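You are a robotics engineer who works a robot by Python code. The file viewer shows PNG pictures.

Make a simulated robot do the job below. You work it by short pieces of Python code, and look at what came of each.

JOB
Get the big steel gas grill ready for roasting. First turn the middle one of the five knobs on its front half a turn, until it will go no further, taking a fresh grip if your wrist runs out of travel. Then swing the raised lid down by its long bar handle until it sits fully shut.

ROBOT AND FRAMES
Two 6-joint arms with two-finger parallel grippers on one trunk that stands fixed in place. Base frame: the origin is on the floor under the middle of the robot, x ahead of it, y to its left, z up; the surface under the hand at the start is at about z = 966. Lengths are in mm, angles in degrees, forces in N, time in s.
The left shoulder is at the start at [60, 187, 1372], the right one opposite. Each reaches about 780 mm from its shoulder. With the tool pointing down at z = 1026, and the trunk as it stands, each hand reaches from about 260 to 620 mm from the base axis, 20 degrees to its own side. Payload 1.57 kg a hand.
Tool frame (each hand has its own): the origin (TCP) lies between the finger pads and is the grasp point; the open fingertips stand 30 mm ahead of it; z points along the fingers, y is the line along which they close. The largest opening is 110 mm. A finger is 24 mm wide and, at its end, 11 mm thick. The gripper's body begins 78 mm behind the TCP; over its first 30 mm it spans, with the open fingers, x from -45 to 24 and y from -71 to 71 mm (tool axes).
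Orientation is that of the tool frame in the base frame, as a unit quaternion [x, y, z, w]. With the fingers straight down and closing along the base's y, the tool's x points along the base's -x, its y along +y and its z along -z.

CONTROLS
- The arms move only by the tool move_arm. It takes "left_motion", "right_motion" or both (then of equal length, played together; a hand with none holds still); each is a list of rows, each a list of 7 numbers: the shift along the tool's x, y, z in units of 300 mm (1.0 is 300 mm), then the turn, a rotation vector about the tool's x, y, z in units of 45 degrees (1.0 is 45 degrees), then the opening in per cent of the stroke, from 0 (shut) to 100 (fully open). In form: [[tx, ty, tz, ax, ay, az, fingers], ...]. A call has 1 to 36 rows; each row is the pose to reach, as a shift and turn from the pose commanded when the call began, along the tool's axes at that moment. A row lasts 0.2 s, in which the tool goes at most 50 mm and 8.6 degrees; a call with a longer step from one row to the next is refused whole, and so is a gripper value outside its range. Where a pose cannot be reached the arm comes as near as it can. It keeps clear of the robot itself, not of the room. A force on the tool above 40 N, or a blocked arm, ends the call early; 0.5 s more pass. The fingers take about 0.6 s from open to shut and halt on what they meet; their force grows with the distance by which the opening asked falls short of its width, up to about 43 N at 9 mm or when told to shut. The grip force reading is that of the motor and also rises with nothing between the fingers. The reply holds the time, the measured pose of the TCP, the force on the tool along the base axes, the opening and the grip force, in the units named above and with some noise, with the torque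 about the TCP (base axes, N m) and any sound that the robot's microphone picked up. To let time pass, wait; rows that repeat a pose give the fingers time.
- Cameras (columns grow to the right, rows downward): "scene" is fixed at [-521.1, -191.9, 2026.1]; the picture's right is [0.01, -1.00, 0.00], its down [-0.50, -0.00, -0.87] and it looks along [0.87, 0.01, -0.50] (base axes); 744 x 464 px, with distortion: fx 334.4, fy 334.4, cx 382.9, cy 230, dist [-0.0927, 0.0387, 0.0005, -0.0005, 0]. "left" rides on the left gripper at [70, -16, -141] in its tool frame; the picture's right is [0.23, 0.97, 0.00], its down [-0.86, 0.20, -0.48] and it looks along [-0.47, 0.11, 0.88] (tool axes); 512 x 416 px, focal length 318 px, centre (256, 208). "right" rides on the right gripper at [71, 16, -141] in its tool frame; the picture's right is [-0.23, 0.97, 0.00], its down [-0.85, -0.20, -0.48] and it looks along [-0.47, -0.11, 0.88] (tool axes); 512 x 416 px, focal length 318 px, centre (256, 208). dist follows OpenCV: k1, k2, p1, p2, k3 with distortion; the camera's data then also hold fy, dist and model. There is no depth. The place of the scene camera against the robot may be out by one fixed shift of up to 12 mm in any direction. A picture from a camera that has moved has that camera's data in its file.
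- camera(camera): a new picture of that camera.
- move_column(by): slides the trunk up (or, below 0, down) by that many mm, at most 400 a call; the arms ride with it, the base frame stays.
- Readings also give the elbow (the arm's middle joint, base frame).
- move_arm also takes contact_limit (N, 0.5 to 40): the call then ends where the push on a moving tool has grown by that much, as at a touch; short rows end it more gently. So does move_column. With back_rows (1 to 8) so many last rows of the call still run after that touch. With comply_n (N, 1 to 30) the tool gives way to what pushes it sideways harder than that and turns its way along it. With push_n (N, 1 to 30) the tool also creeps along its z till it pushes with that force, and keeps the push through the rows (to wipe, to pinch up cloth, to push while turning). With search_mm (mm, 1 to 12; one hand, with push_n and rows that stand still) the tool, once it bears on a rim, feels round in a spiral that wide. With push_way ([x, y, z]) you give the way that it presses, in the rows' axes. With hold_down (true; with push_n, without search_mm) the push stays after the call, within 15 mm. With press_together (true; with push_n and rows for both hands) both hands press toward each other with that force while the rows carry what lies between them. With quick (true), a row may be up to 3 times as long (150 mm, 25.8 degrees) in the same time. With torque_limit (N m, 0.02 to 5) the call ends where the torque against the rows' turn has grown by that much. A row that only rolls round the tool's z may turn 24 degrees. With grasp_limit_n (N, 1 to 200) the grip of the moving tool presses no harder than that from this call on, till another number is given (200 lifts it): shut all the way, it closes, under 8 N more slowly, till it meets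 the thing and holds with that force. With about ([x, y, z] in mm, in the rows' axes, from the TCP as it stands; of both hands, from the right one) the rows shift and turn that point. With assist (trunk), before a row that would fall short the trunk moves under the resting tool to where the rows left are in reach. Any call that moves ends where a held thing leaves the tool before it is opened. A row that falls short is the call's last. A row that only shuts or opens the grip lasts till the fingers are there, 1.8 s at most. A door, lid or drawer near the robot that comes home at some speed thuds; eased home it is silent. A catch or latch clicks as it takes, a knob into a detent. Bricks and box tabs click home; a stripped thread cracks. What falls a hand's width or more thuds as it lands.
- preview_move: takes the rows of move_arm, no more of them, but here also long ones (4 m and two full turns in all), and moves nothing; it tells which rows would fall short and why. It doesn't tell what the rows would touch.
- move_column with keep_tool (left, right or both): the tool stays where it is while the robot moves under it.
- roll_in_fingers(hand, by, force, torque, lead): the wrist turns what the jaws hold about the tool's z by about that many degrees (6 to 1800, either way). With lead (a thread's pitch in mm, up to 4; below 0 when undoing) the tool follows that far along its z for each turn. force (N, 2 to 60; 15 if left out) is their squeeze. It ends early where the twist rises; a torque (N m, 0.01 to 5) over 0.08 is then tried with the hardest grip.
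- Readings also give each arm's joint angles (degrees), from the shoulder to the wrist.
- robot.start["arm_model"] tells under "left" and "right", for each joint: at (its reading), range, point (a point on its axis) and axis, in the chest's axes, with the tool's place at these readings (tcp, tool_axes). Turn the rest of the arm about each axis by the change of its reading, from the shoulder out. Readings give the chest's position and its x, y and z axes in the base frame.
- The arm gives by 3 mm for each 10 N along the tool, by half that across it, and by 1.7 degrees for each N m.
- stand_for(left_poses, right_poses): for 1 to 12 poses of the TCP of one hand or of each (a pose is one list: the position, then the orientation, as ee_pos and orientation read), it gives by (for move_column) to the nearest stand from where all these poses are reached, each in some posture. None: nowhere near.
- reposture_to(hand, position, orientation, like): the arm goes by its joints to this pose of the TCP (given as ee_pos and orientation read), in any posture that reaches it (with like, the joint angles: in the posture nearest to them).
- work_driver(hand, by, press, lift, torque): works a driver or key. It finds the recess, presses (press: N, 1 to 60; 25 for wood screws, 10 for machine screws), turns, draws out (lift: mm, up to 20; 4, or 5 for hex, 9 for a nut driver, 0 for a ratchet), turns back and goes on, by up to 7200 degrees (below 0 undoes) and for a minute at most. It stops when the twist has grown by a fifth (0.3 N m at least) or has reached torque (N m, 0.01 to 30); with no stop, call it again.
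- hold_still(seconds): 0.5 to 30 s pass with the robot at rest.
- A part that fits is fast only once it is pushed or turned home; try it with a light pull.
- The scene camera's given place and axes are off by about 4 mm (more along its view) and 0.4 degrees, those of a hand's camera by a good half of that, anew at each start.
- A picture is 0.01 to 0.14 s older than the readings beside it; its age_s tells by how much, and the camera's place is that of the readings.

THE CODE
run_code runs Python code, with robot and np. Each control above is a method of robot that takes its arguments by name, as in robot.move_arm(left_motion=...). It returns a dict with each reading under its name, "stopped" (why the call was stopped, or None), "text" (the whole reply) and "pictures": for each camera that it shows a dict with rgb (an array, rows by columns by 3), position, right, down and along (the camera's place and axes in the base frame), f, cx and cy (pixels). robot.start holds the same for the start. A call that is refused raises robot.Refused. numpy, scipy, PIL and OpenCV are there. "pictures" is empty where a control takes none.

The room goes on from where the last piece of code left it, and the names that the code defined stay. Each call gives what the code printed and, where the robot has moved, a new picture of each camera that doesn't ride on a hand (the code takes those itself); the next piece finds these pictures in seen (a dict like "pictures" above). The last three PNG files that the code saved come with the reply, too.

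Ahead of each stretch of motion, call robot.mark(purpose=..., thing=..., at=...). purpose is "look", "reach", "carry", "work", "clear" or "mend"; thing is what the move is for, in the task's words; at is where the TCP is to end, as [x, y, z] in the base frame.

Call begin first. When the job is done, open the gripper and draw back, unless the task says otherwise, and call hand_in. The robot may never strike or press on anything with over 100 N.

Request:
begin()

```text
The code runs in /workdir/runs/start0.
time_s: 0.0
left_ee_pos: [380.3, 105.4, 1452.0]
left_orientation: [0.0, 1.0, 0.002, 0.0]
left_contact_force: [0.9, -0.2, -0.3]
left_torque: [0.01, -0.01, 0.01]
left_gripper_width: 110.1
left_gripper_force: 0.0
left_joint angles: [-14.4, 9.1, 0.0, 77.7, -0.1, 93.1, 14.4]
left_elbow: [136.5, 168.9, 1648.7]
right_ee_pos: [490.2, -188.2, 1295.0]
right_orientation: [0.0, 1.0, 0.0, -0.001]
right_contact_force: [0.1, -0.7, 0.7]
right_torque: [0.03, 0.01, 0.01]
right_gripper_width: 110.1
right_gripper_force: 0.0
right_joint angles: [0.0, 32.5, 0.0, 77.9, 0.0, 69.6, 0.0]
right_elbow: [241.6, -189.0, 1599.8]
trunk travel left (down, up): [-900.0, 90.0]
chest position: [1.1, -0.7, 1371.5]
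chest axes: [[1.0, 0.0, -0.0013], [0.0, 1.0, 0.0002], [0.0013, -0.0002, 1.0]]
at 0 s; pictures: scene
```

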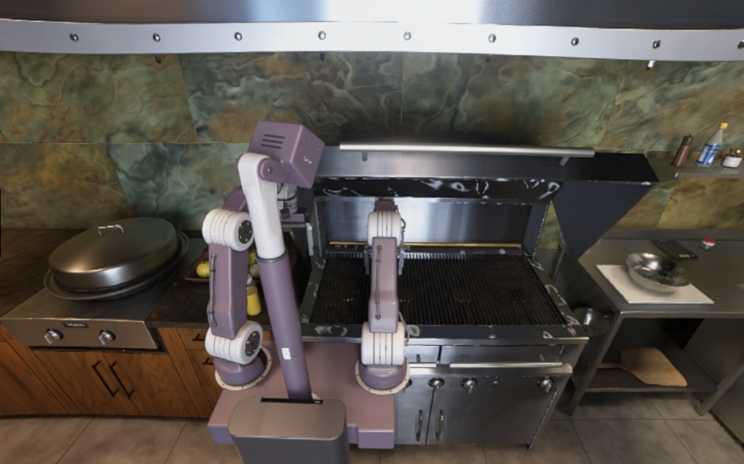

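```python
from PIL import Image
import json
print({k:v for k,v in robot.start.items() if k not in('pictures','text')})
P={}
for c in ['scene','left','right']:
    r=robot.camera(camera=c)
    p=r['pictures'][c]
    P[c]=p
    print(c,{k:v for k,v in p.items() if k!='rgb'})
Image.fromarray(P['scene']['rgb']).crop((290,120,690,464)).resize((1400,1204),Image.LANCZOS).save('scene.png')
Image.fromarray(P['left']['rgb']).resize((1024,832),Image.LANCZOS).save('left.png')
Image.fromarray(P['right']['rgb']).resize((1024,832),Image.LANCZOS).save('right.png')
```

```text
{'stopped': None, 'time_s': 0.0, 'left_ee_pos': [380.3, 105.4, 1452.0], 'left_orientation': [0.0, 1.0, 0.002, 0.0], 'left_contact_force': [0.9, -0.2, -0.3], 'left_torque': [0.01, -0.01, 0.01], 'left_gripper_width': 110.1, 'left_gripper_force': 0.0, 'left_joint angles': [-14.4, 9.1, 0.0, 77.7, -0.1, 93.1, 14.4], 'left_elbow': [136.5, 168.9, 1648.7], 'right_ee_pos': [490.2, -188.2, 1295.0], 'right_orientation': [0.0, 1.0, 0.0, -0.001], 'right_contact_force': [0.1, -0.7, 0.7], 'right_torque': [0.03, 0.01, 0.01], 'right_gripper_width': 110.1, 'right_gripper_force': 0.0, 'right_joint angles': [0.0, 32.5, 0.0, 77.9, 0.0, 69.6, 0.0], 'right_elbow': [241.6, -189.0, 1599.8], 'trunk travel left (down, up)': [-900.0, 90.0], 'chest position': [1.1, -0.7, 1371.5], 'chest axes': [[1.0, 0.0, -0.0013], [0.0, 1.0, 0.0002], [0.0013, -0.0002, 1.0]], 'arm_model': {'left': {'at': [-14.4, 9.12, 0.0, 77.68, -0.08, 93.14, 14.38], 'range': [[-129.0, 129.0], [-18.0, 155.0], [0.0, 0.0], [2.0, 147.0], [-164.0, 164.0], [-55.0, 115.0], [-172.0, 172.0]], 'point': [[58.4, 187.7, -99.6], [58.2, 187.7, 0.4], [71.3, 184.3, 85.0], [133.7, 168.3, 277.3], [209.6, 148.8, 315.2], [374.8, 106.4, 325.0], [375.0, 106.4, 255.0]], 'axis': [[-0.0013, 0.0002,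 1.0], [0.2487, 0.9686, 0.0001], [0.0, 0.0, 0.0], [0.2487, 0.9686, 0.0001], [-0.967, 0.2483, -0.0573], [0.2486, 0.9686, 0.0015], [-0.0028, -0.0008, 1.0]], 'slides': [False, False, False, False, False, False, False], 'tcp': [375.5, 106.6, 82.0], 'tool_axes': [[-1.0, 0.0002, -0.0028], [0.0002, 1.0, 0.0008], [0.0028, 0.0008, -1.0]]}, 'right': {'at': [0.0, 32.46, 0.0, 77.88, 0.0, 69.65, 0.0], 'range': [[-129.0, 129.0], [-18.0, 155.0], [0.0, 0.0], [2.0, 147.0], [-164.0, 164.0], [-55.0, 115.0], [-172.0, 172.0]], 'point': [[58.4, -187.1, -99.6], [58.2, -187.1, 0.4], [104.1, -187.0, 72.8], [239.4, -187.0, 223.8], [326.5, -187.0, 227.3], [486.8, -187.0, 168.1], [486.9, -187.0, 98.1]], 'axis': [[0.0013, -0.0002, -1.0], [0.0, 1.0, -0.0002], [0.0, 0.0, 0.0], [0.0, 1.0, -0.0002], [0.9381, -0.0001, -0.3463], [0.0, 1.0, -0.0003], [0.0016, -0.0003, -1.0]], 'slides': [False, False, False, False, False, False, False], 'tcp': [487.2, -187.1, -74.9], 'tool_axes': [[-1.0, 0.0, -0.0016], [0.0, 1.0, -0.0003], [0.0016, -0.0003, -1.0]]}}}
scene {'position': array([-521.1, -191.9, 2026.1]), 'right': array([ 0.0089, -1.    ,  0.    ]), 'down': array([-0.498 , -0.0044, -0.8672]), 'along': array([ 0.8671,  0.0077, -0.498 ]), 'f': 334.4, 'cx': 382.9, 'cy': 230.0, 'fy': 334.4, 'dist': array([-0.0927,  0.0387,  0.0005, -0.0005,  0.    ]), 'model': 'radial', 'age_s': 0.064}
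left {'position': array([ 308.6,   89.4, 1593.2]), 'right': array([-0.2269,  0.9739,  0.0022]), 'down': array([0.855 , 0.198 , 0.4794]), 'along': array([ 0.4665,  0.1106, -0.8776]), 'f': 317.6, 'cx': 256.0, 'cy': 208.0, 'age_s': 0.027}
right {'position': array([ 420.5, -170.7, 1435.4]), 'right': array([2.272e-01, 9.738e-01, 9.000e-04]), 'down': array([ 0.8554, -0.2   ,  0.4779]), 'along': array([ 0.4656, -0.1079, -0.8784]), 'f': 317.6, 'cx': 256.0, 'cy': 208.0, 'age_s': 0.056}
at 0 s; pictures: scene.png, left.png, right.png
```

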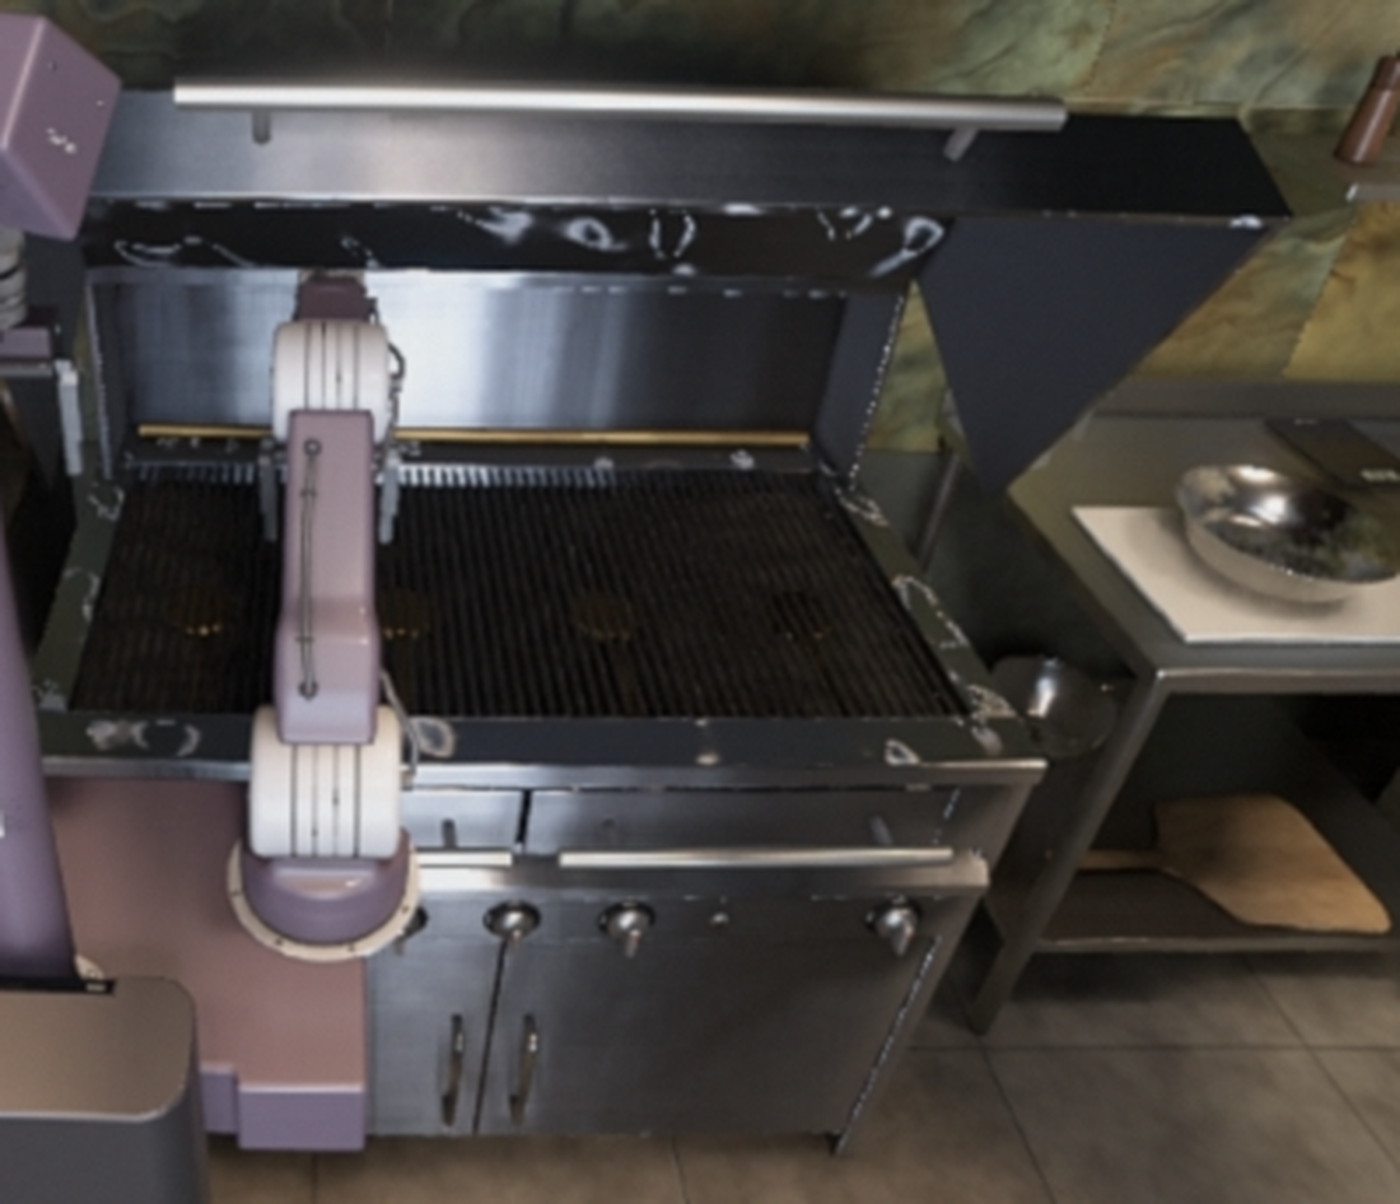

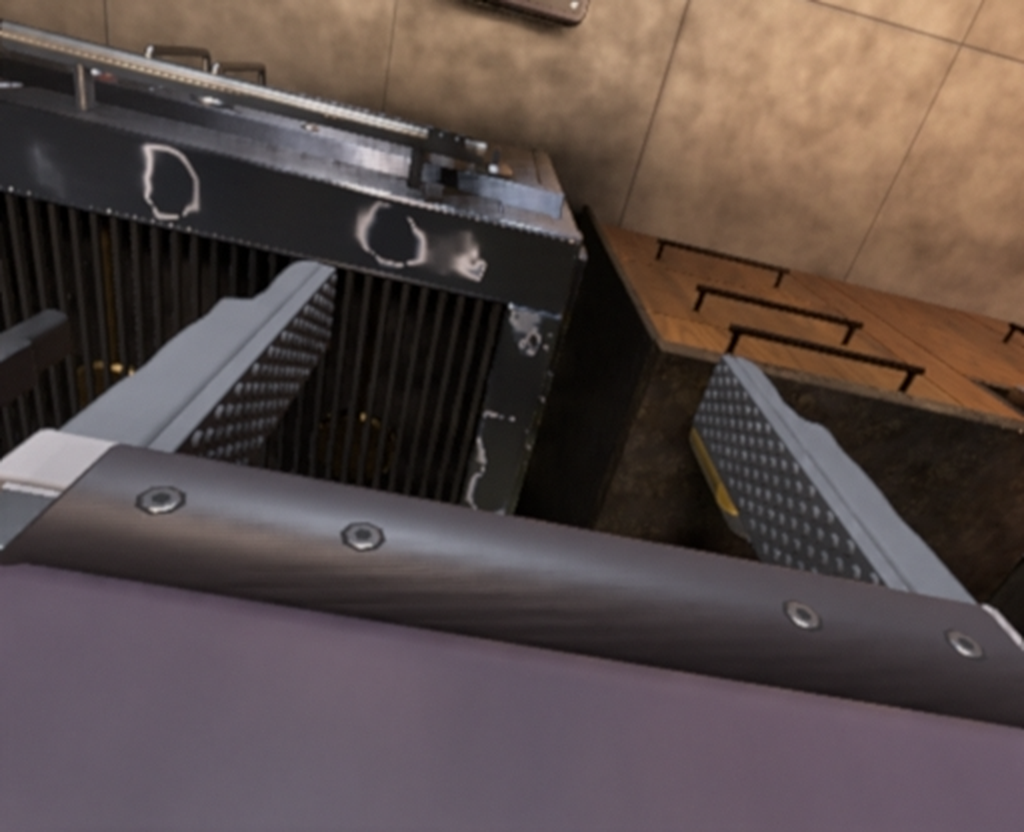

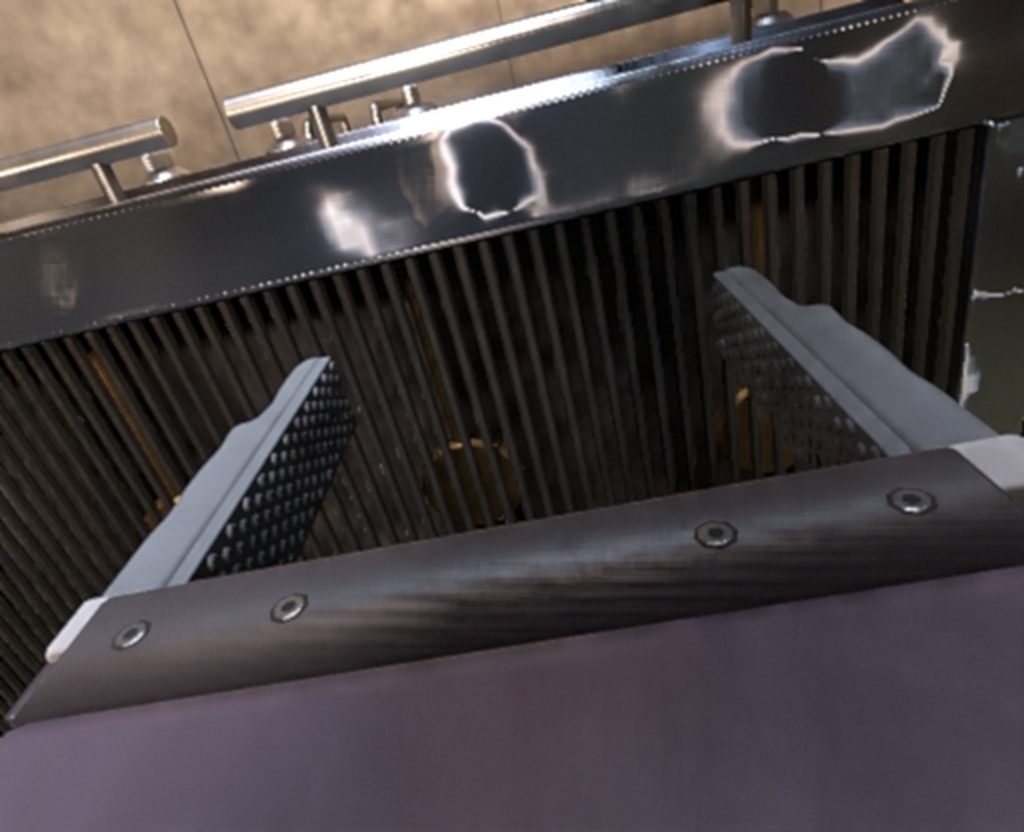

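```python
import cv2
from scipy.spatial.transform import Rotation as R
def avg(c,n=8):
    ims=[]
    for i in range(n):
        p=robot.camera(camera=c)['pictures'][c]
        ims.append(p['rgb'].astype(float))
    p=dict(p); p['rgb']=np.clip(np.mean(ims,0),0,255).astype(np.uint8)
    return p
def ray(p,u,v):
    if 'dist' in p and p['dist'] is not None:
        K=np.array([[p['f'],0,p['cx']],[0,p.get('fy',p['f']),p['cy']],[0,0,1]])
        x,y=cv2.undistortPoints(np.array([[[u,v]]],float),K,np.array(p['dist'],float))[0,0]
    else:
        x,y=(u-p['cx'])/p['f'],(v-p['cy'])/p['f']
    d=x*np.array(p['right'])+y*np.array(p['down'])+np.array(p['along'])
    return np.array(p['position'],float),d/np.linalg.norm(d)
def proj(p,X):
    X=np.atleast_2d(np.array(X,float))-p['position']
    c=np.stack([X@p['right'],X@p['down'],X@p['along']],1)
    K=np.array([[p['f'],0,p['cx']],[0,p.get('fy',p['f']),p['cy']],[0,0,1]])
    d=np.array(p['dist'],float) if 'dist' in p else np.zeros(5)
    return cv2.projectPoints(c,np.zeros(3),np.zeros(3),K,d)[0][:,0]
def tri(*obs):
    A=np.zeros((3,3));b=np.zeros(3);rs=[]
    for p,u,v in obs:
        o,d=ray(p,u,v);M=np.eye(3)-np.outer(d,d);A+=M;b+=M@o;rs.append((o,M))
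    X=np.linalg.solve(A,b)
    return X.round(1),[round(float(np.linalg.norm(M@(X-o))),1) for o,M in rs]
def onplane(p,u,v,ax,val):
    o,d=ray(p,u,v);t=(val-o[ax])/d[ax];return (o+t*d).round(1)
from PIL import ImageDraw
def zoom(p,box,s,name,grid=10,gamma=1.0,pts=None):
    a=p['rgb']
    if gamma!=1: a=(255*(a/255.)**gamma).astype(np.uint8)
    im=Image.fromarray(a).crop(box).resize(((box[2]-box[0])*s,(box[3]-box[1])*s),Image.BICUBIC)
    d=ImageDraw.Draw(im)
    if grid:
        for x in range((box[0]//grid+1)*grid,box[2],grid):
            X=(x-box[0]+.5)*s; d.line([X,0,X,8],fill='yellow'); d.text((X+2,8),str(x),fill='yellow')
        for y in range((box[1]//grid+1)*grid,box[3],grid):
            Y=(y-box[1]+.5)*s; d.line([0,Y,8,Y],fill='yellow'); d.text((10,Y-5),str(y),fill='yellow')
    if pts is not None:
        for u,v in pts:
            X=(u-box[0]+.5)*s;Y=(v-box[1]+.5)*s
            d.ellipse([X-2,Y-2,X+2,Y+2],outline='red')
    im.save(name)
S0=avg('scene');R0=avg('right');L0=avg('left')
zoom(S0,(390,320,600,420),7,'a.png',gamma=.8)
zoom(R0,(40,10,240,120),7,'b.png',gamma=.8)
zoom(L0,(0,0,310,150),5,'c.png',gamma=.8)
```

```text
at 0 s; pictures: a.png, b.png, c.png
```

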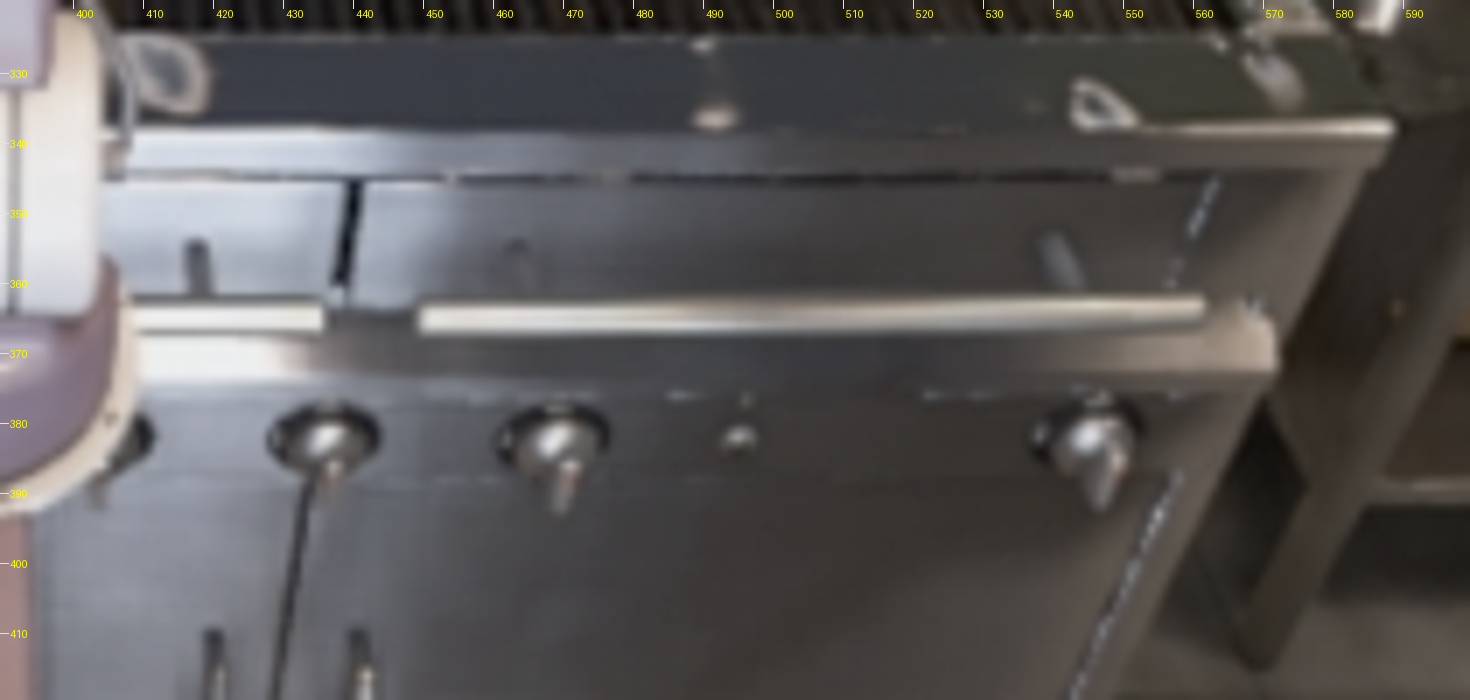

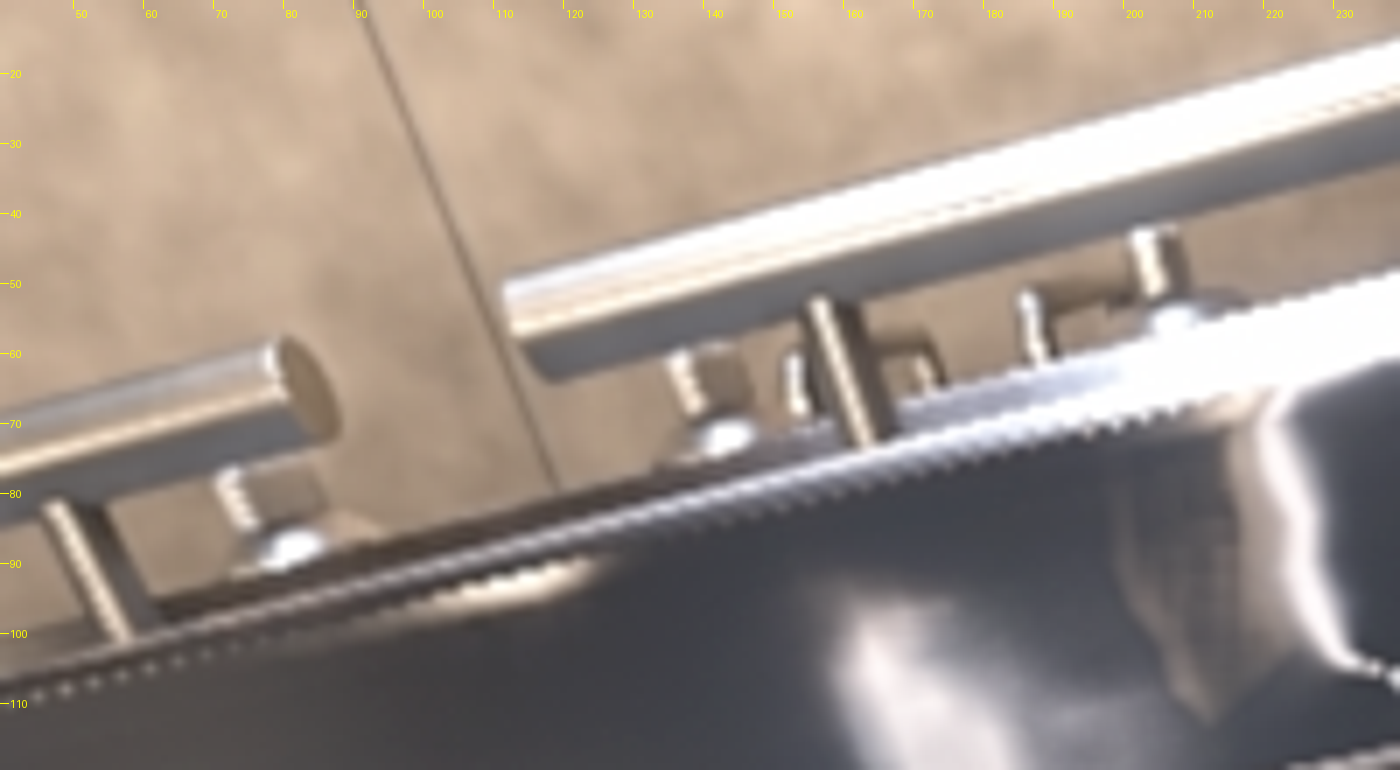

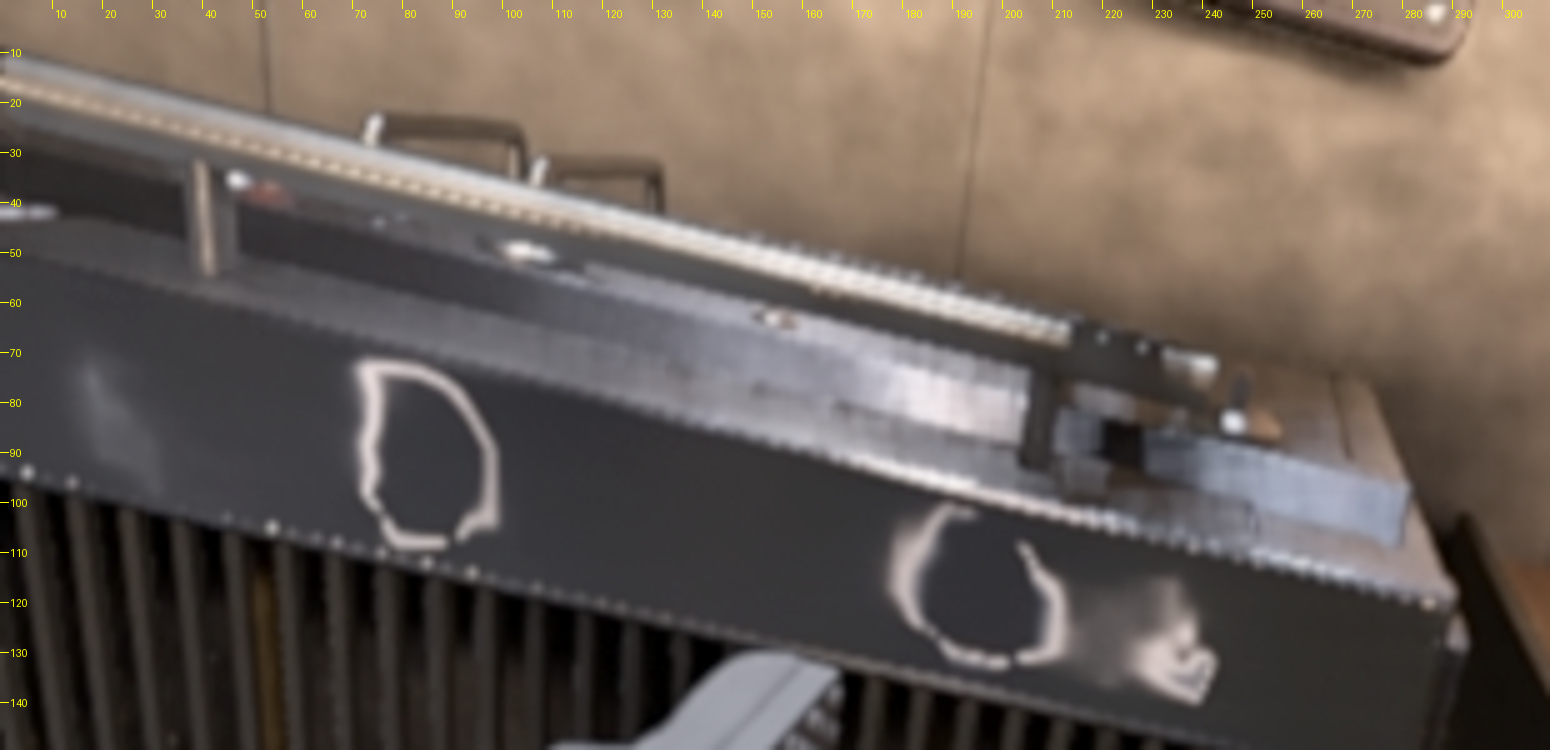

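```python
print('bar R end',tri((S0,449.5,364.5),(R0,83,65.5)))
print('bar L end',tri((S0,435.5,364.5),(R0,114,57)))
print('knob3 base',tri((S0,436,382),(R0,144,76)))
print('knob3 tip',tri((S0,437,387),(R0,140,60)))
print('knob4 tip',tri((S0,470.5,387),(R0,76,76)))
print('knob4 base',tri((S0,468.5,382),(R0,82,92)))
print('grill front right corner',onplane(S0,588,337.5,2,966),onplane(S0,588,337.5,2,980))
print('front edge',onplane(R0,130,87,2,966),onplane(R0,130,87,2,980),onplane(S0,436,338,2,966),onplane(S0,436,338,2,980))
print(onplane(L0,291,120,2,966),onplane(L0,291,120,2,980))
zoom(S0,(500,130,700,345),6,'a.png',gamma=.7)
zoom(S0,(290,130,490,345),6,'b.png',gamma=.7)
```

```text
bar R end (array([ 397.8, -464.5,  848.3]), [0.7, 0.7])
bar L end (array([ 397.5, -406.2,  849.7]), [1.7, 1.7])
knob3 base (array([ 441.2, -430.1,  669.3]), [2.4, 2.4])
knob3 tip (array([ 409.6, -427.3,  675.2]), [0.9, 0.9])
knob4 tip (array([ 407.7, -578.8,  675.5]), [1.3, 1.3])
knob4 base (array([ 440.4, -580.7,  669.8]), [2.9, 2.9])
grill front right corner [  429.9 -1042.    966. ] [  417.4 -1030.8   980. ]
front edge [ 442.4 -355.7  966. ] [ 441.8 -350.2  980. ] [ 436.7 -401.5  966. ] [ 424.  -398.7  980. ]
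[435.6 190.6 966. ] [432.8 188.4 980. ]
at 0 s; pictures: a.png, b.png
```

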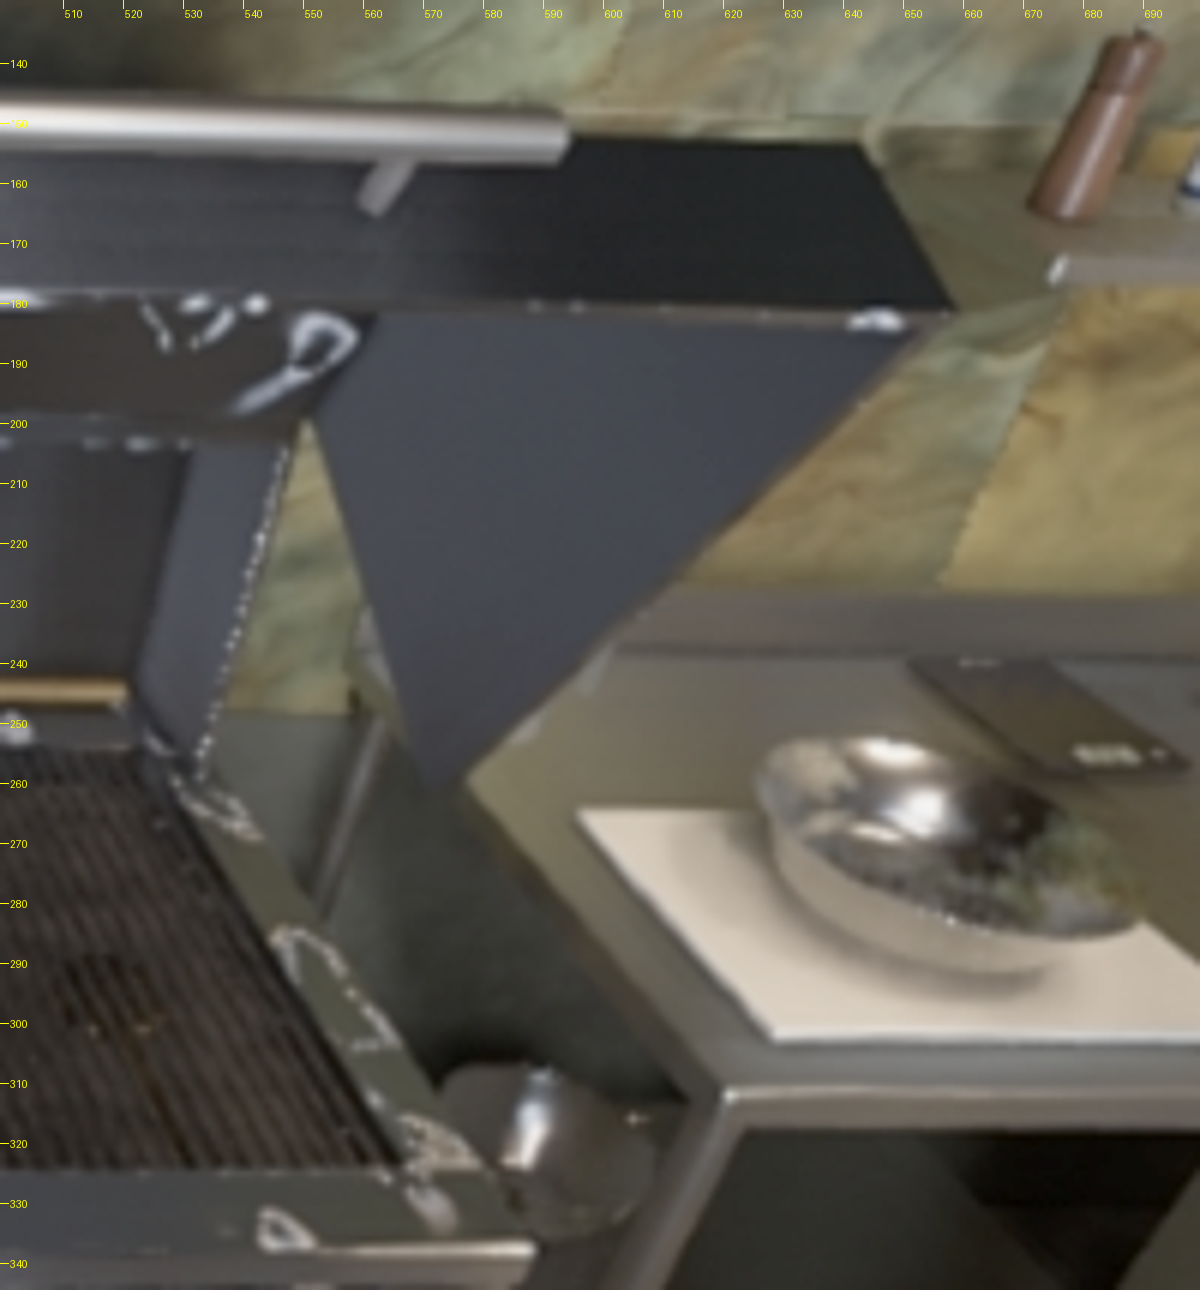

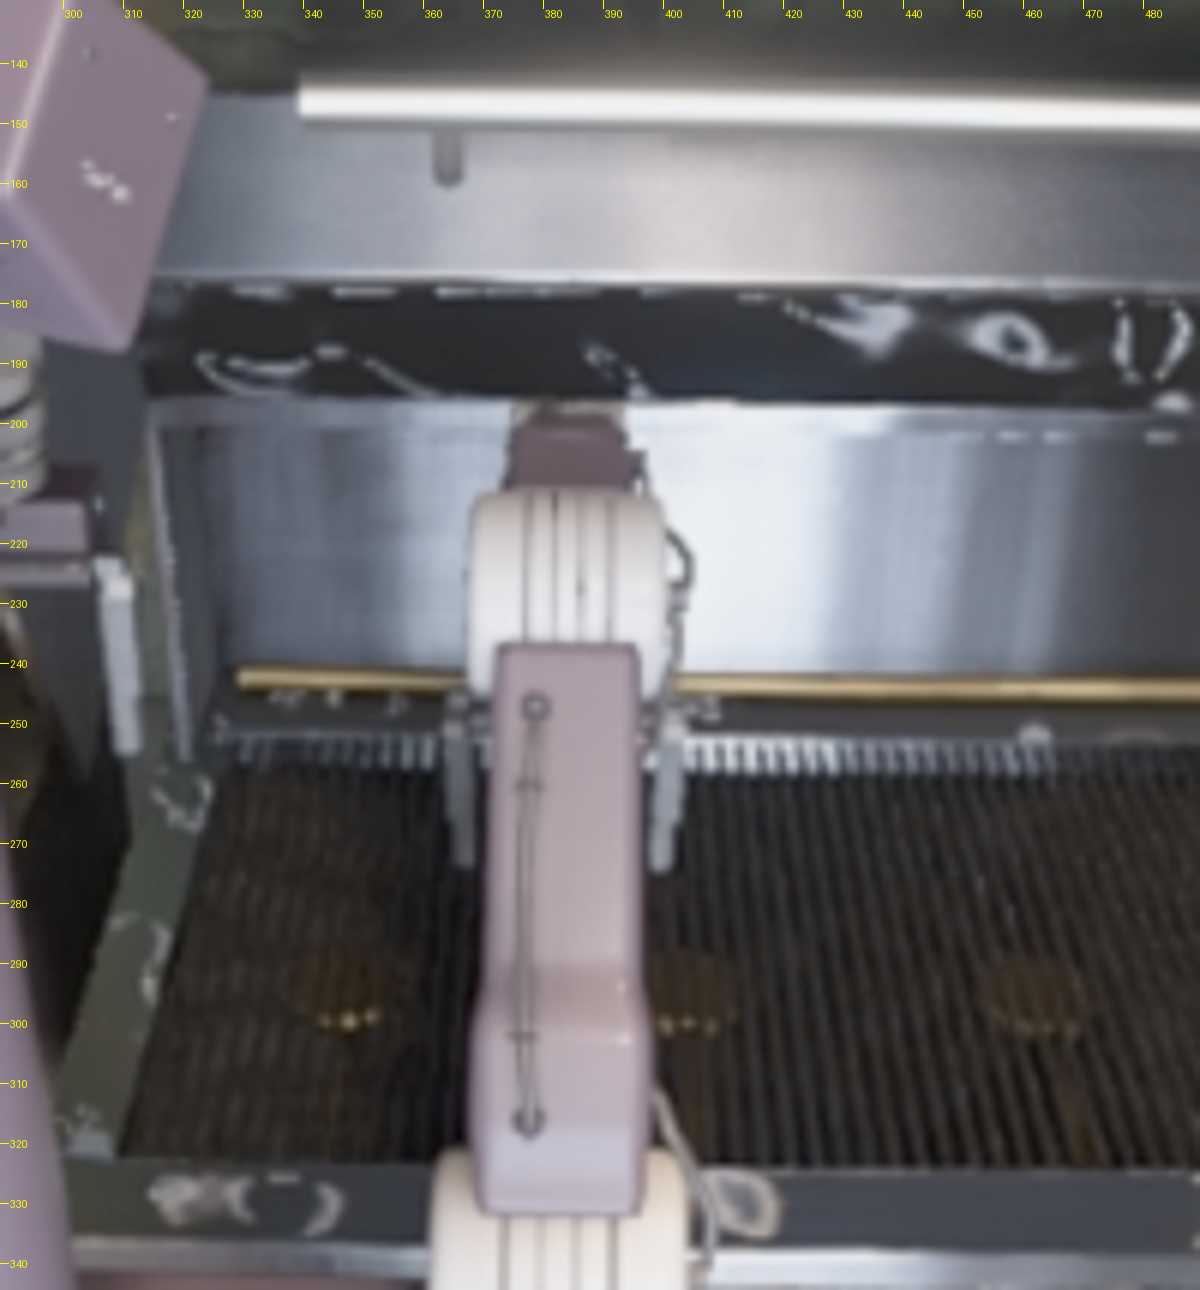

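```python
for y in (-1020,-1045):
    print('y',y)
    for n,(u,v) in dict(hinge=(551.5,199),sidecorner=(573,262),frontbottom=(659,182),fronttop=(643,153.5),backbase=(533,260),gr=(588,337.5)).items():
        print(n,onplane(S0,u,v,1,y))
# symmetric pairs about y=yc
def sym(pL,pR,yc=-427):
    oL,dL=ray(S0,*pL);oR,dR=ray(S0,*pR)
    M=np.diag([1,-1,1.]);o2=M@oL+[0,2*yc,0];d2=M@dL
    A=np.zeros((3,3));b=np.zeros(3)
    for o,d in((oR,dR),(o2,d2)):
        Q=np.eye(3)-np.outer(d,d);A+=Q;b+=Q@o
    X=np.linalg.solve(A,b);return X.round(1),np.linalg.norm(np.cross(X-oR,dR)).round(1)
print('bar ends',sym((339.3,147.5),(593.5,152.5)))
print('post base',sym((364,159),(561.5,163.5)))
print('hinge',sym((313.5,196),(551.5,199)))
print('side corner',sym((304,260),(573,262)))
print('back base',sym((320,257),(533,260)))
print('inner front corner',sym((309,322.5),(566,324)))
zoom(S0,(0,0,744,464),2,'a.png',grid=50,gamma=.7)
```

```text
y -1020
hinge [  976.4 -1020.   1348.9]
sidecorner [  658.6 -1020.   1190.4]
frontbottom [  392.9 -1020.   1673.4]
fronttop [  497.1 -1020.   1729.8]
backbase [  997.6 -1020.    964.5]
gr [  405.2 -1020.    993.5]
y -1045
hinge [ 1021.7 -1045.   1328.5]
sidecorner [  694.2 -1045.   1165.2]
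frontbottom [  420.5 -1045.   1662.8]
fronttop [  527.8 -1045.   1720.9]
backbase [ 1043.4 -1045.    932.5]
gr [  433.2 -1045.    962.3]
bar ends (array([ 404.7, -793.2, 1759.2]), np.float64(2.6))
post base (array([ 442.9, -726.9, 1712.5]), np.float64(3.3))
hinge (array([  967.9, -1014.5,  1356.8]), np.float64(3.6))
side corner (array([  647.1, -1010.8,  1202. ]), np.float64(2.8))
back base (array([ 1015.6, -1028. ,   959.8]), np.float64(6.5))
inner front corner (array([ 525.8, -994.3,  953.1]), np.float64(3.6))
at 0 s; pictures: a.png
```

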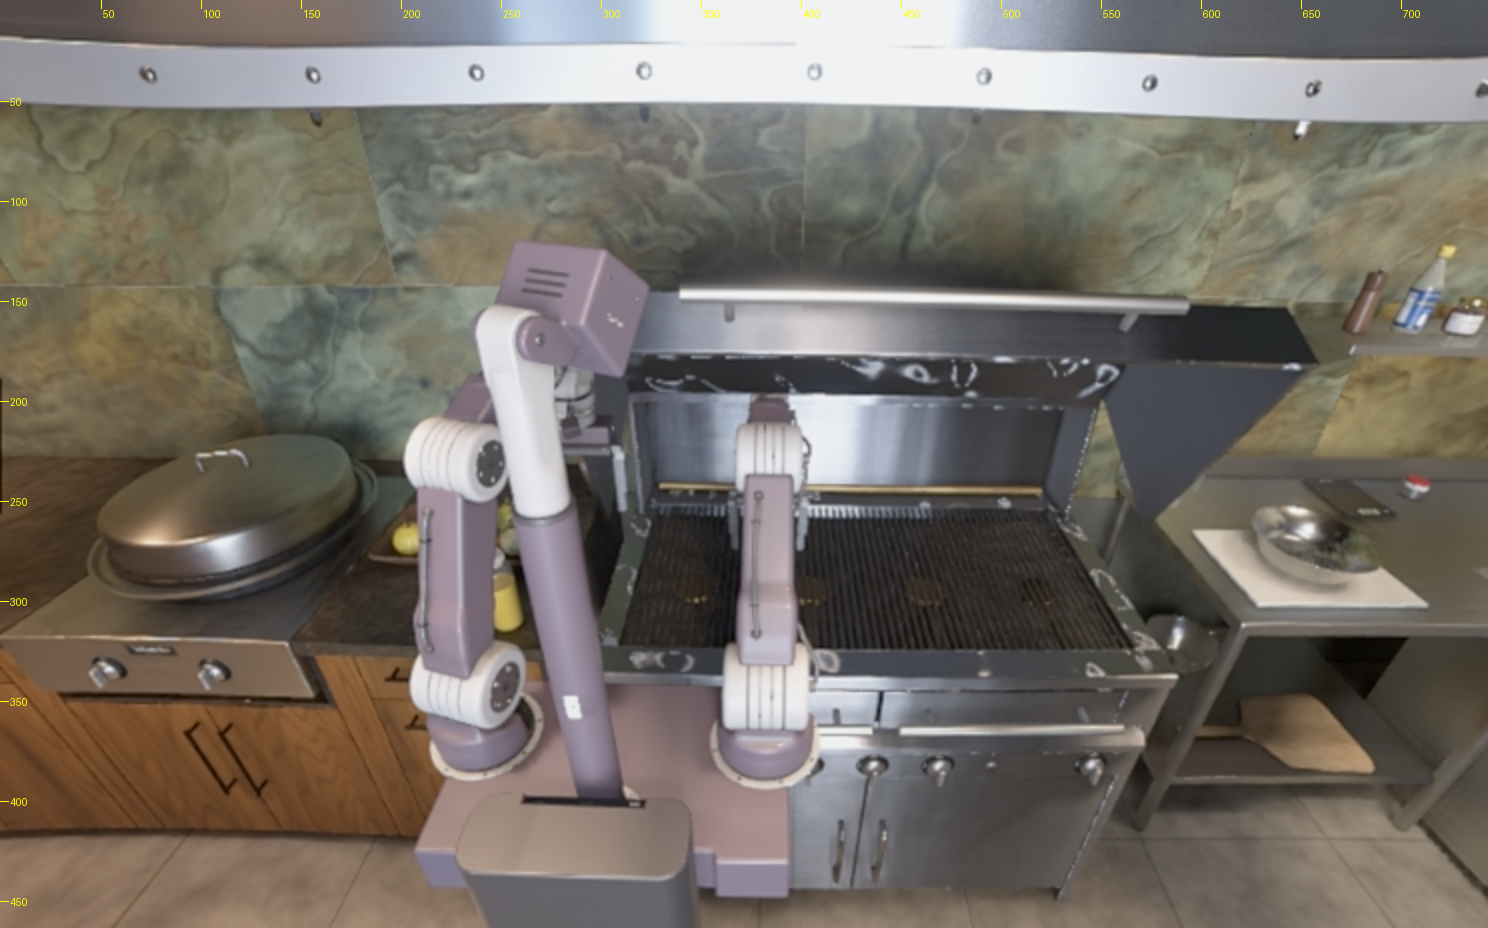

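```python
from scipy.optimize import least_squares
AM=robot.start['arm_model']
IDX=[0,1,3,4,5,6]
def fk(side,q,ch=(1.1,-0.7,1371.5),full=False):
    m=AM[side];Rm=np.eye(3);t=np.zeros(3);pts=[]
    for k,i in enumerate(IDX):
        a=np.array(m['axis'][i]);a=a/np.linalg.norm(a);p=np.array(m['point'][i])
        pts.append(Rm@p+t+ch)
        Q=R.from_rotvec(a*np.radians(q[k]-m['at'][i])).as_matrix()
        t=t+Rm@(p-Q@p);Rm=Rm@Q
    pos=Rm@np.array(m['tcp'])+t+ch
    Ro=Rm@np.array(m['tool_axes']).T
    return (pos,Ro,pts) if full else (pos,Ro)
def lims(side):
    r=np.array([AM[side]['range'][i] for i in IDX]);return r[:,0],r[:,1]
def ik(side,pos,Ro,q0,chz=1371.5,bounded=True):
    lo,hi=lims(side)
    def f(q):
        p,M=fk(side,q,(1.1,-0.7,chz))
        return np.r_[p-pos,R.from_matrix(M@Ro.T).as_rotvec()*200]
    if bounded: s=least_squares(f,np.clip(q0,lo+.01,hi-.01),bounds=(lo,hi))
    else: s=least_squares(f,q0)
    return s.x,np.linalg.norm(s.fun)
def frame(z,x):
    z=np.array(z,float);z/=np.linalg.norm(z);x=np.array(x,float);x-=z*(x@z);x/=np.linalg.norm(x)
    return np.stack([x,np.cross(z,x),z],1)
q0R=np.array([AM['right']['at'][i] for i in IDX]);q0L=np.array([AM['left']['at'][i] for i in IDX])
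np.set_printoptions(suppress=True,precision=1,linewidth=160)
for up in (1,-1):
  Rk=frame([1,0,0],[0,0,up])
  for dz in (-250,-300,-350,-400,-500,-600):
    for x in (310,400):
        out=[]
        for s in ([60,90,80,90,70,-90*up],[60,90,80,-90,70,90*up],[60,90,80,90,70,90*up],[60,90,80,-90,70,-90*up],[60,90,80,60,-50,-90*up],[60,90,80,-60,-50,90*up]):
            q,e=ik('right',np.array([x,-428,672]),Rk,np.array(s,float),1371.5+dz)
            if e<1 and not any(np.allclose(q,o,atol=1) for o in out): out.append(q)
        print(up,dz,x,out)
print(onplane(L0,330,173,2,920),onplane(L0,510,212,2,920))
```

```text
1 -250 310 [array([ 88.3, 126.9,  53.4,  91.7,  89.9,  -0.3])]
1 -250 400 [array([ 68. , 128.1,  47. , 111.9,  88.1,   4.5])]
1 -300 310 [array([ 88.3, 113.9,  75.3,  91.7,  90.2,  -9.2])]
1 -300 400 [array([ 68. , 114. ,  70.9, 111.9,  91.8,  -4.6])]
1 -350 310 [array([ 88.3, 103.3,  91.1,  91.7,  90.4, -14.4])]
1 -350 400 [array([ 68. , 103. ,  87.2, 111.7,  93.8,  -9.5])]
1 -400 310 [array([ 88.3,  93.3, 104. ,  91.7,  90.4, -17.3])]
1 -400 400 [array([ 68. ,  92.9, 100.3, 111.5,  94.8, -12.2])]
1 -500 310 [array([ 88.3,  73.3, 124. ,  91.7,  90.5, -17.3])]
1 -500 400 [array([ 67.9,  72.8, 120.1, 111.6,  94.7, -12. ])]
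1 -600 310 [array([ 88.2,  51.1, 137.2,  91.8,  90.2,  -8.2])]
1 -600 400 [array([ 67.9,  51.2, 132.8, 112. ,  91.4,  -3.7])]
-1 -250 310 []
-1 -250 400 []
-1 -300 310 [array([ 88.3, 114. ,  75.3,  91.7,  90.2, 170.8])]
-1 -300 400 []
-1 -350 310 [array([ 88.3, 103.3,  91.1,  91.7,  90.4, 165.6])]
-1 -350 400 [array([ 68. , 103. ,  87.3, 111.7,  93.8, 170.5])]
-1 -400 310 [array([ 88.3,  93.4, 104. ,  91.7,  90.4, 162.7])]
-1 -400 400 [array([ 68. ,  92.9, 100.3, 111.5,  94.8, 167.8])]
-1 -500 310 [array([ 88.3,  73.3, 124. ,  91.7,  90.5, 162.7])]
-1 -500 400 [array([ 67.9,  72.8, 120.1, 111.6,  94.8, 168. ])]
-1 -600 310 [array([ 88.2,  51.1, 137.2,  91.8,  90.2, 171.8])]
-1 -600 400 []
[539.8 317.9 920. ] [537.5 779.8 920. ]
at 0 s; pictures: none, as the robot has not moved
```

```python
Rk=frame([1,0,0],[0,0,1])
for dz in (-205,-210,-215,-220,-230,-240,-250,-270):
    print(dz,[ (x,ik('right',np.array([x,-428,672]),Rk,np.array([68,128,47,112,88,4.]),1371.5+dz)) for x in (310,405)])
H=np.array([990,1345.]);B0=np.array([405,1759.])
def barpos(a,H=H,B0=B0):
    v=B0-H;c,s=np.cos(np.radians(a)),np.sin(np.radians(a))
    return H+np.array([c*v[0]-s*v[1],s*v[0]+c*v[1]])
print(barpos(31),barpos(62))
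def Rbar(pitch,yaw=0,up=1):
    # pitch>0: pointing down
    return (R.from_euler('y',pitch,degrees=True)*R.from_matrix(frame([1,0,0],[0,up,0]))*R.from_euler('y',yaw,degrees=True)).as_matrix()
for yb in (-430,-520):
  for dz in (90,0,-100,-200):
    for p0,p1 in ((30,-32),(10,-52),(0,0),(45,-17)):
        q=np.array([60,30,60,90,90,0.]);es=[]
        for a in np.linspace(0,62,7):
            b=barpos(a);q,e=ik('right',np.array([b[0],yb,b[1]]),Rbar(p0+(p1-p0)*a/62,0,-1),q,1371.5+dz);es.append(round(e))
        print(yb,dz,p0,p1,es,q)
```

```text
-205 [(310, (array([ 88.3, 147.4,  14.3,  91.7,  88.2,  18.3]), np.float64(5.699493624148505))), (405, (array([ 66.5, 145.5,  14.3, 112.5,  79.4,  18.7]), np.float64(11.850902321617424)))]
-210 [(310, (array([ 88.3, 147.2,  14.3,  91.6,  88.8,  18.5]), np.float64(2.843572276111147))), (405, (array([ 66.6, 145.2,  14.3, 112.2,  80. ,  18.9]), np.float64(9.002286753408269)))]
-215 [(310, (array([ 88.3, 146.7,  14.9,  91.6,  89.4,  18.4]), np.float64(3.8847969893004774e-13))), (405, (array([ 66.8, 145. ,  14.3, 112. ,  80.6,  19.2]), np.float64(6.163469286294309)))]
-220 [(310, (array([ 88.3, 139.8,  29. ,  91.6,  89.6,  11.2]), np.float64(1.236289887203487e-13))), (405, (array([ 66.9, 144.8,  14.3, 111.8,  81.1,  19.4]), np.float64(3.3343949186815567)))]
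-230 [(310, (array([ 88.3, 134.3,  39.9,  91.7,  89.8,   5.9]), np.float64(6.119386265097488e-12))), (405, (array([ 67. , 138.1,  27.5, 112.3,  84.3,  13.3]), np.float64(2.8398042002410643e-12)))]
-240 [(310, (array([ 88.3, 130.3,  47.3,  91.7,  89.9,   2.4]), np.float64(2.7514910116074006e-13))), (405, (array([ 67. , 132.3,  38.8, 112.8,  86.4,   8.3]), np.float64(1.2924740075971911e-13)))]
-250 [(310, (array([ 88.3, 126.9,  53.4,  91.7,  89.9,  -0.3]), np.float64(4.773066627716707e-13))), (405, (array([ 67. , 128.2,  46.3, 112.9,  87.8,   5. ]), np.float64(1.1469351305071417e-13)))]
-270 [(310, (array([ 88.3, 121.2,  63.3,  91.7,  90.1,  -4.6]), np.float64(2.6212579339475123e-13))), (405, (array([ 67. , 121.8,  57.6, 113. ,  89.7,   0.5]), np.float64(4.584663969301847e-13)))]
[ 275.3 1398.6] [ 349.8 1022.8]
-430 90 30 -32 [0, 30, 111, 190, 270, 217, 247] [  81.7  142.6    2.   100.8   97.3 -172. ]
-430 90 10 -52 [0, 78, 160, 242, 216, 220, 258] [  75.4  155.     2.   135.2  110.2 -172. ]
-430 90 0 0 [24, 78, 134, 188, 237, 204, 201] [  73.1  128.9    2.    70.2   81.2 -172. ]
-430 90 45 -17 [10, 0, 73, 150, 226, 209, 228] [  78.3  134.7    2.    84.3   88.7 -172. ]
-430 0 30 -32 [24, 0, 76, 155, 233, 211, 228] [  80.3  138.9    2.   107.9  107.7 -172. ]
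-430 0 10 -52 [0, 38, 120, 202, 284, 215, 232] [  71.7  149.6    2.   139.9  115.  -172. ]
-430 0 0 0 [0, 38, 97, 153, 203, 244, 198] [  75.5  123.4    2.    74.8   93.9 -172. ]
-430 0 45 -17 [61, 0, 41, 118, 193, 263, 217] [  79.2  130.5    2.    90.2  100.3 -172. ]
-430 -100 30 -32 [82, 0, 31, 114, 192, 270, 214] [  77.6  131.7    2.   113.5  115.  -172. ]
-430 -100 10 -52 [32, 0, 73, 155, 237, 320, 217] [  69.6  139.8    2.   139.   115.  -172. ]
-430 -100 0 0 [8, 0, 51, 112, 164, 209, 239] [  56.2   41.   102.7   55.3   40.2 -172. ]
-430 -100 45 -17 [119, 21, 0, 80, 154, 228, 208] [  78.2  123.3    2.    95.8  109.3 -172. ]
-430 -200 30 -32 [141, 44, 0, 68, 149, 225, 209] [  74.8  119.9    2.   114.6  115.  -172. ]
-430 -200 10 -52 [91, 0, 23, 106, 189, 271, 214] [  68.3  128.     2.   137.7  115.  -172. ]
-430 -200 0 0 [67, 0, 1, 66, 124, 170, 209] [  54.3   14.1  121.1   59.8   34.9 -172. ]
-430 -200 45 -17 [179, 81, 0, 37, 115, 187, 258] [  59.7   15.8  118.3   66.7   43.4 -172. ]
-520 90 30 -32 [6, 28, 110, 144, 160, 186, 229] [  83.6  136.3    2.    99.2   89.6 -172. ]
-520 90 10 -52 [0, 74, 134, 152, 166, 195, 247] [  80.8  147.5    2.   127.9  100.5 -172. ]
-520 90 0 0 [17, 73, 131, 144, 155, 166, 175] [  76.3  124.5    2.    69.5   75.5 -172. ]
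-520 90 45 -17 [39, 0, 74, 148, 153, 173, 207] [  80.7  129.6    2.    83.6   82.2 -172. ]
-520 0 30 -32 [52, 0, 72, 151, 151, 170, 204] [  83.3  132.5    2.   105.    99.4 -172. ]
-520 0 10 -52 [8, 32, 114, 143, 158, 175, 216] [  78.2  143.2    2.   133.7  108.9 -172. ]
-520 0 0 0 [11, 67, 111, 135, 147, 157, 164] [  78.9  118.9    2.    74.    87.6 -172. ]
-520 0 45 -17 [86, 0, 39, 117, 145, 162, 188] [  82.1  125.2    2.    88.9   93.1 -172. ]
-520 -100 30 -32 [106, 17, 25, 108, 142, 157, 182] [  81.8  125.8    2.   110.1  106.9 -172. ]
-520 -100 10 -52 [59, 0, 66, 132, 150, 163, 188] [  75.9  135.9    2.   137.4  114.9 -172. ]
-520 -100 0 0 [37, 0, 44, 106, 160, 148, 154] [  80.   111.5    2.    78.6   97.7 -172. ]
-520 -100 45 -17 [141, 49, 0, 77, 152, 151, 170] [  82.   118.4    2.    94.   101.9 -172. ]
-520 -200 30 -32 [162, 70, 0, 60, 142, 148, 166] [  80.3  116.6    2.   113.3  110.9 -172. ]
-520 -200 10 -52 [116, 25, 17, 99, 139, 155, 172] [  74.7  125.5    2.   137.1  115.  -172. ]
-520 -200 0 0 [93, 26, 0, 58, 119, 166, 145] [  80.2  102.3    2.    82.4  104.4 -172. ]
-520 -200 45 -17 [198, 105, 14, 30, 111, 142, 157] [  81.2  109.5    2.    97.9  107.2 -172. ]
at 0 s; pictures: none, as the robot has not moved
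```

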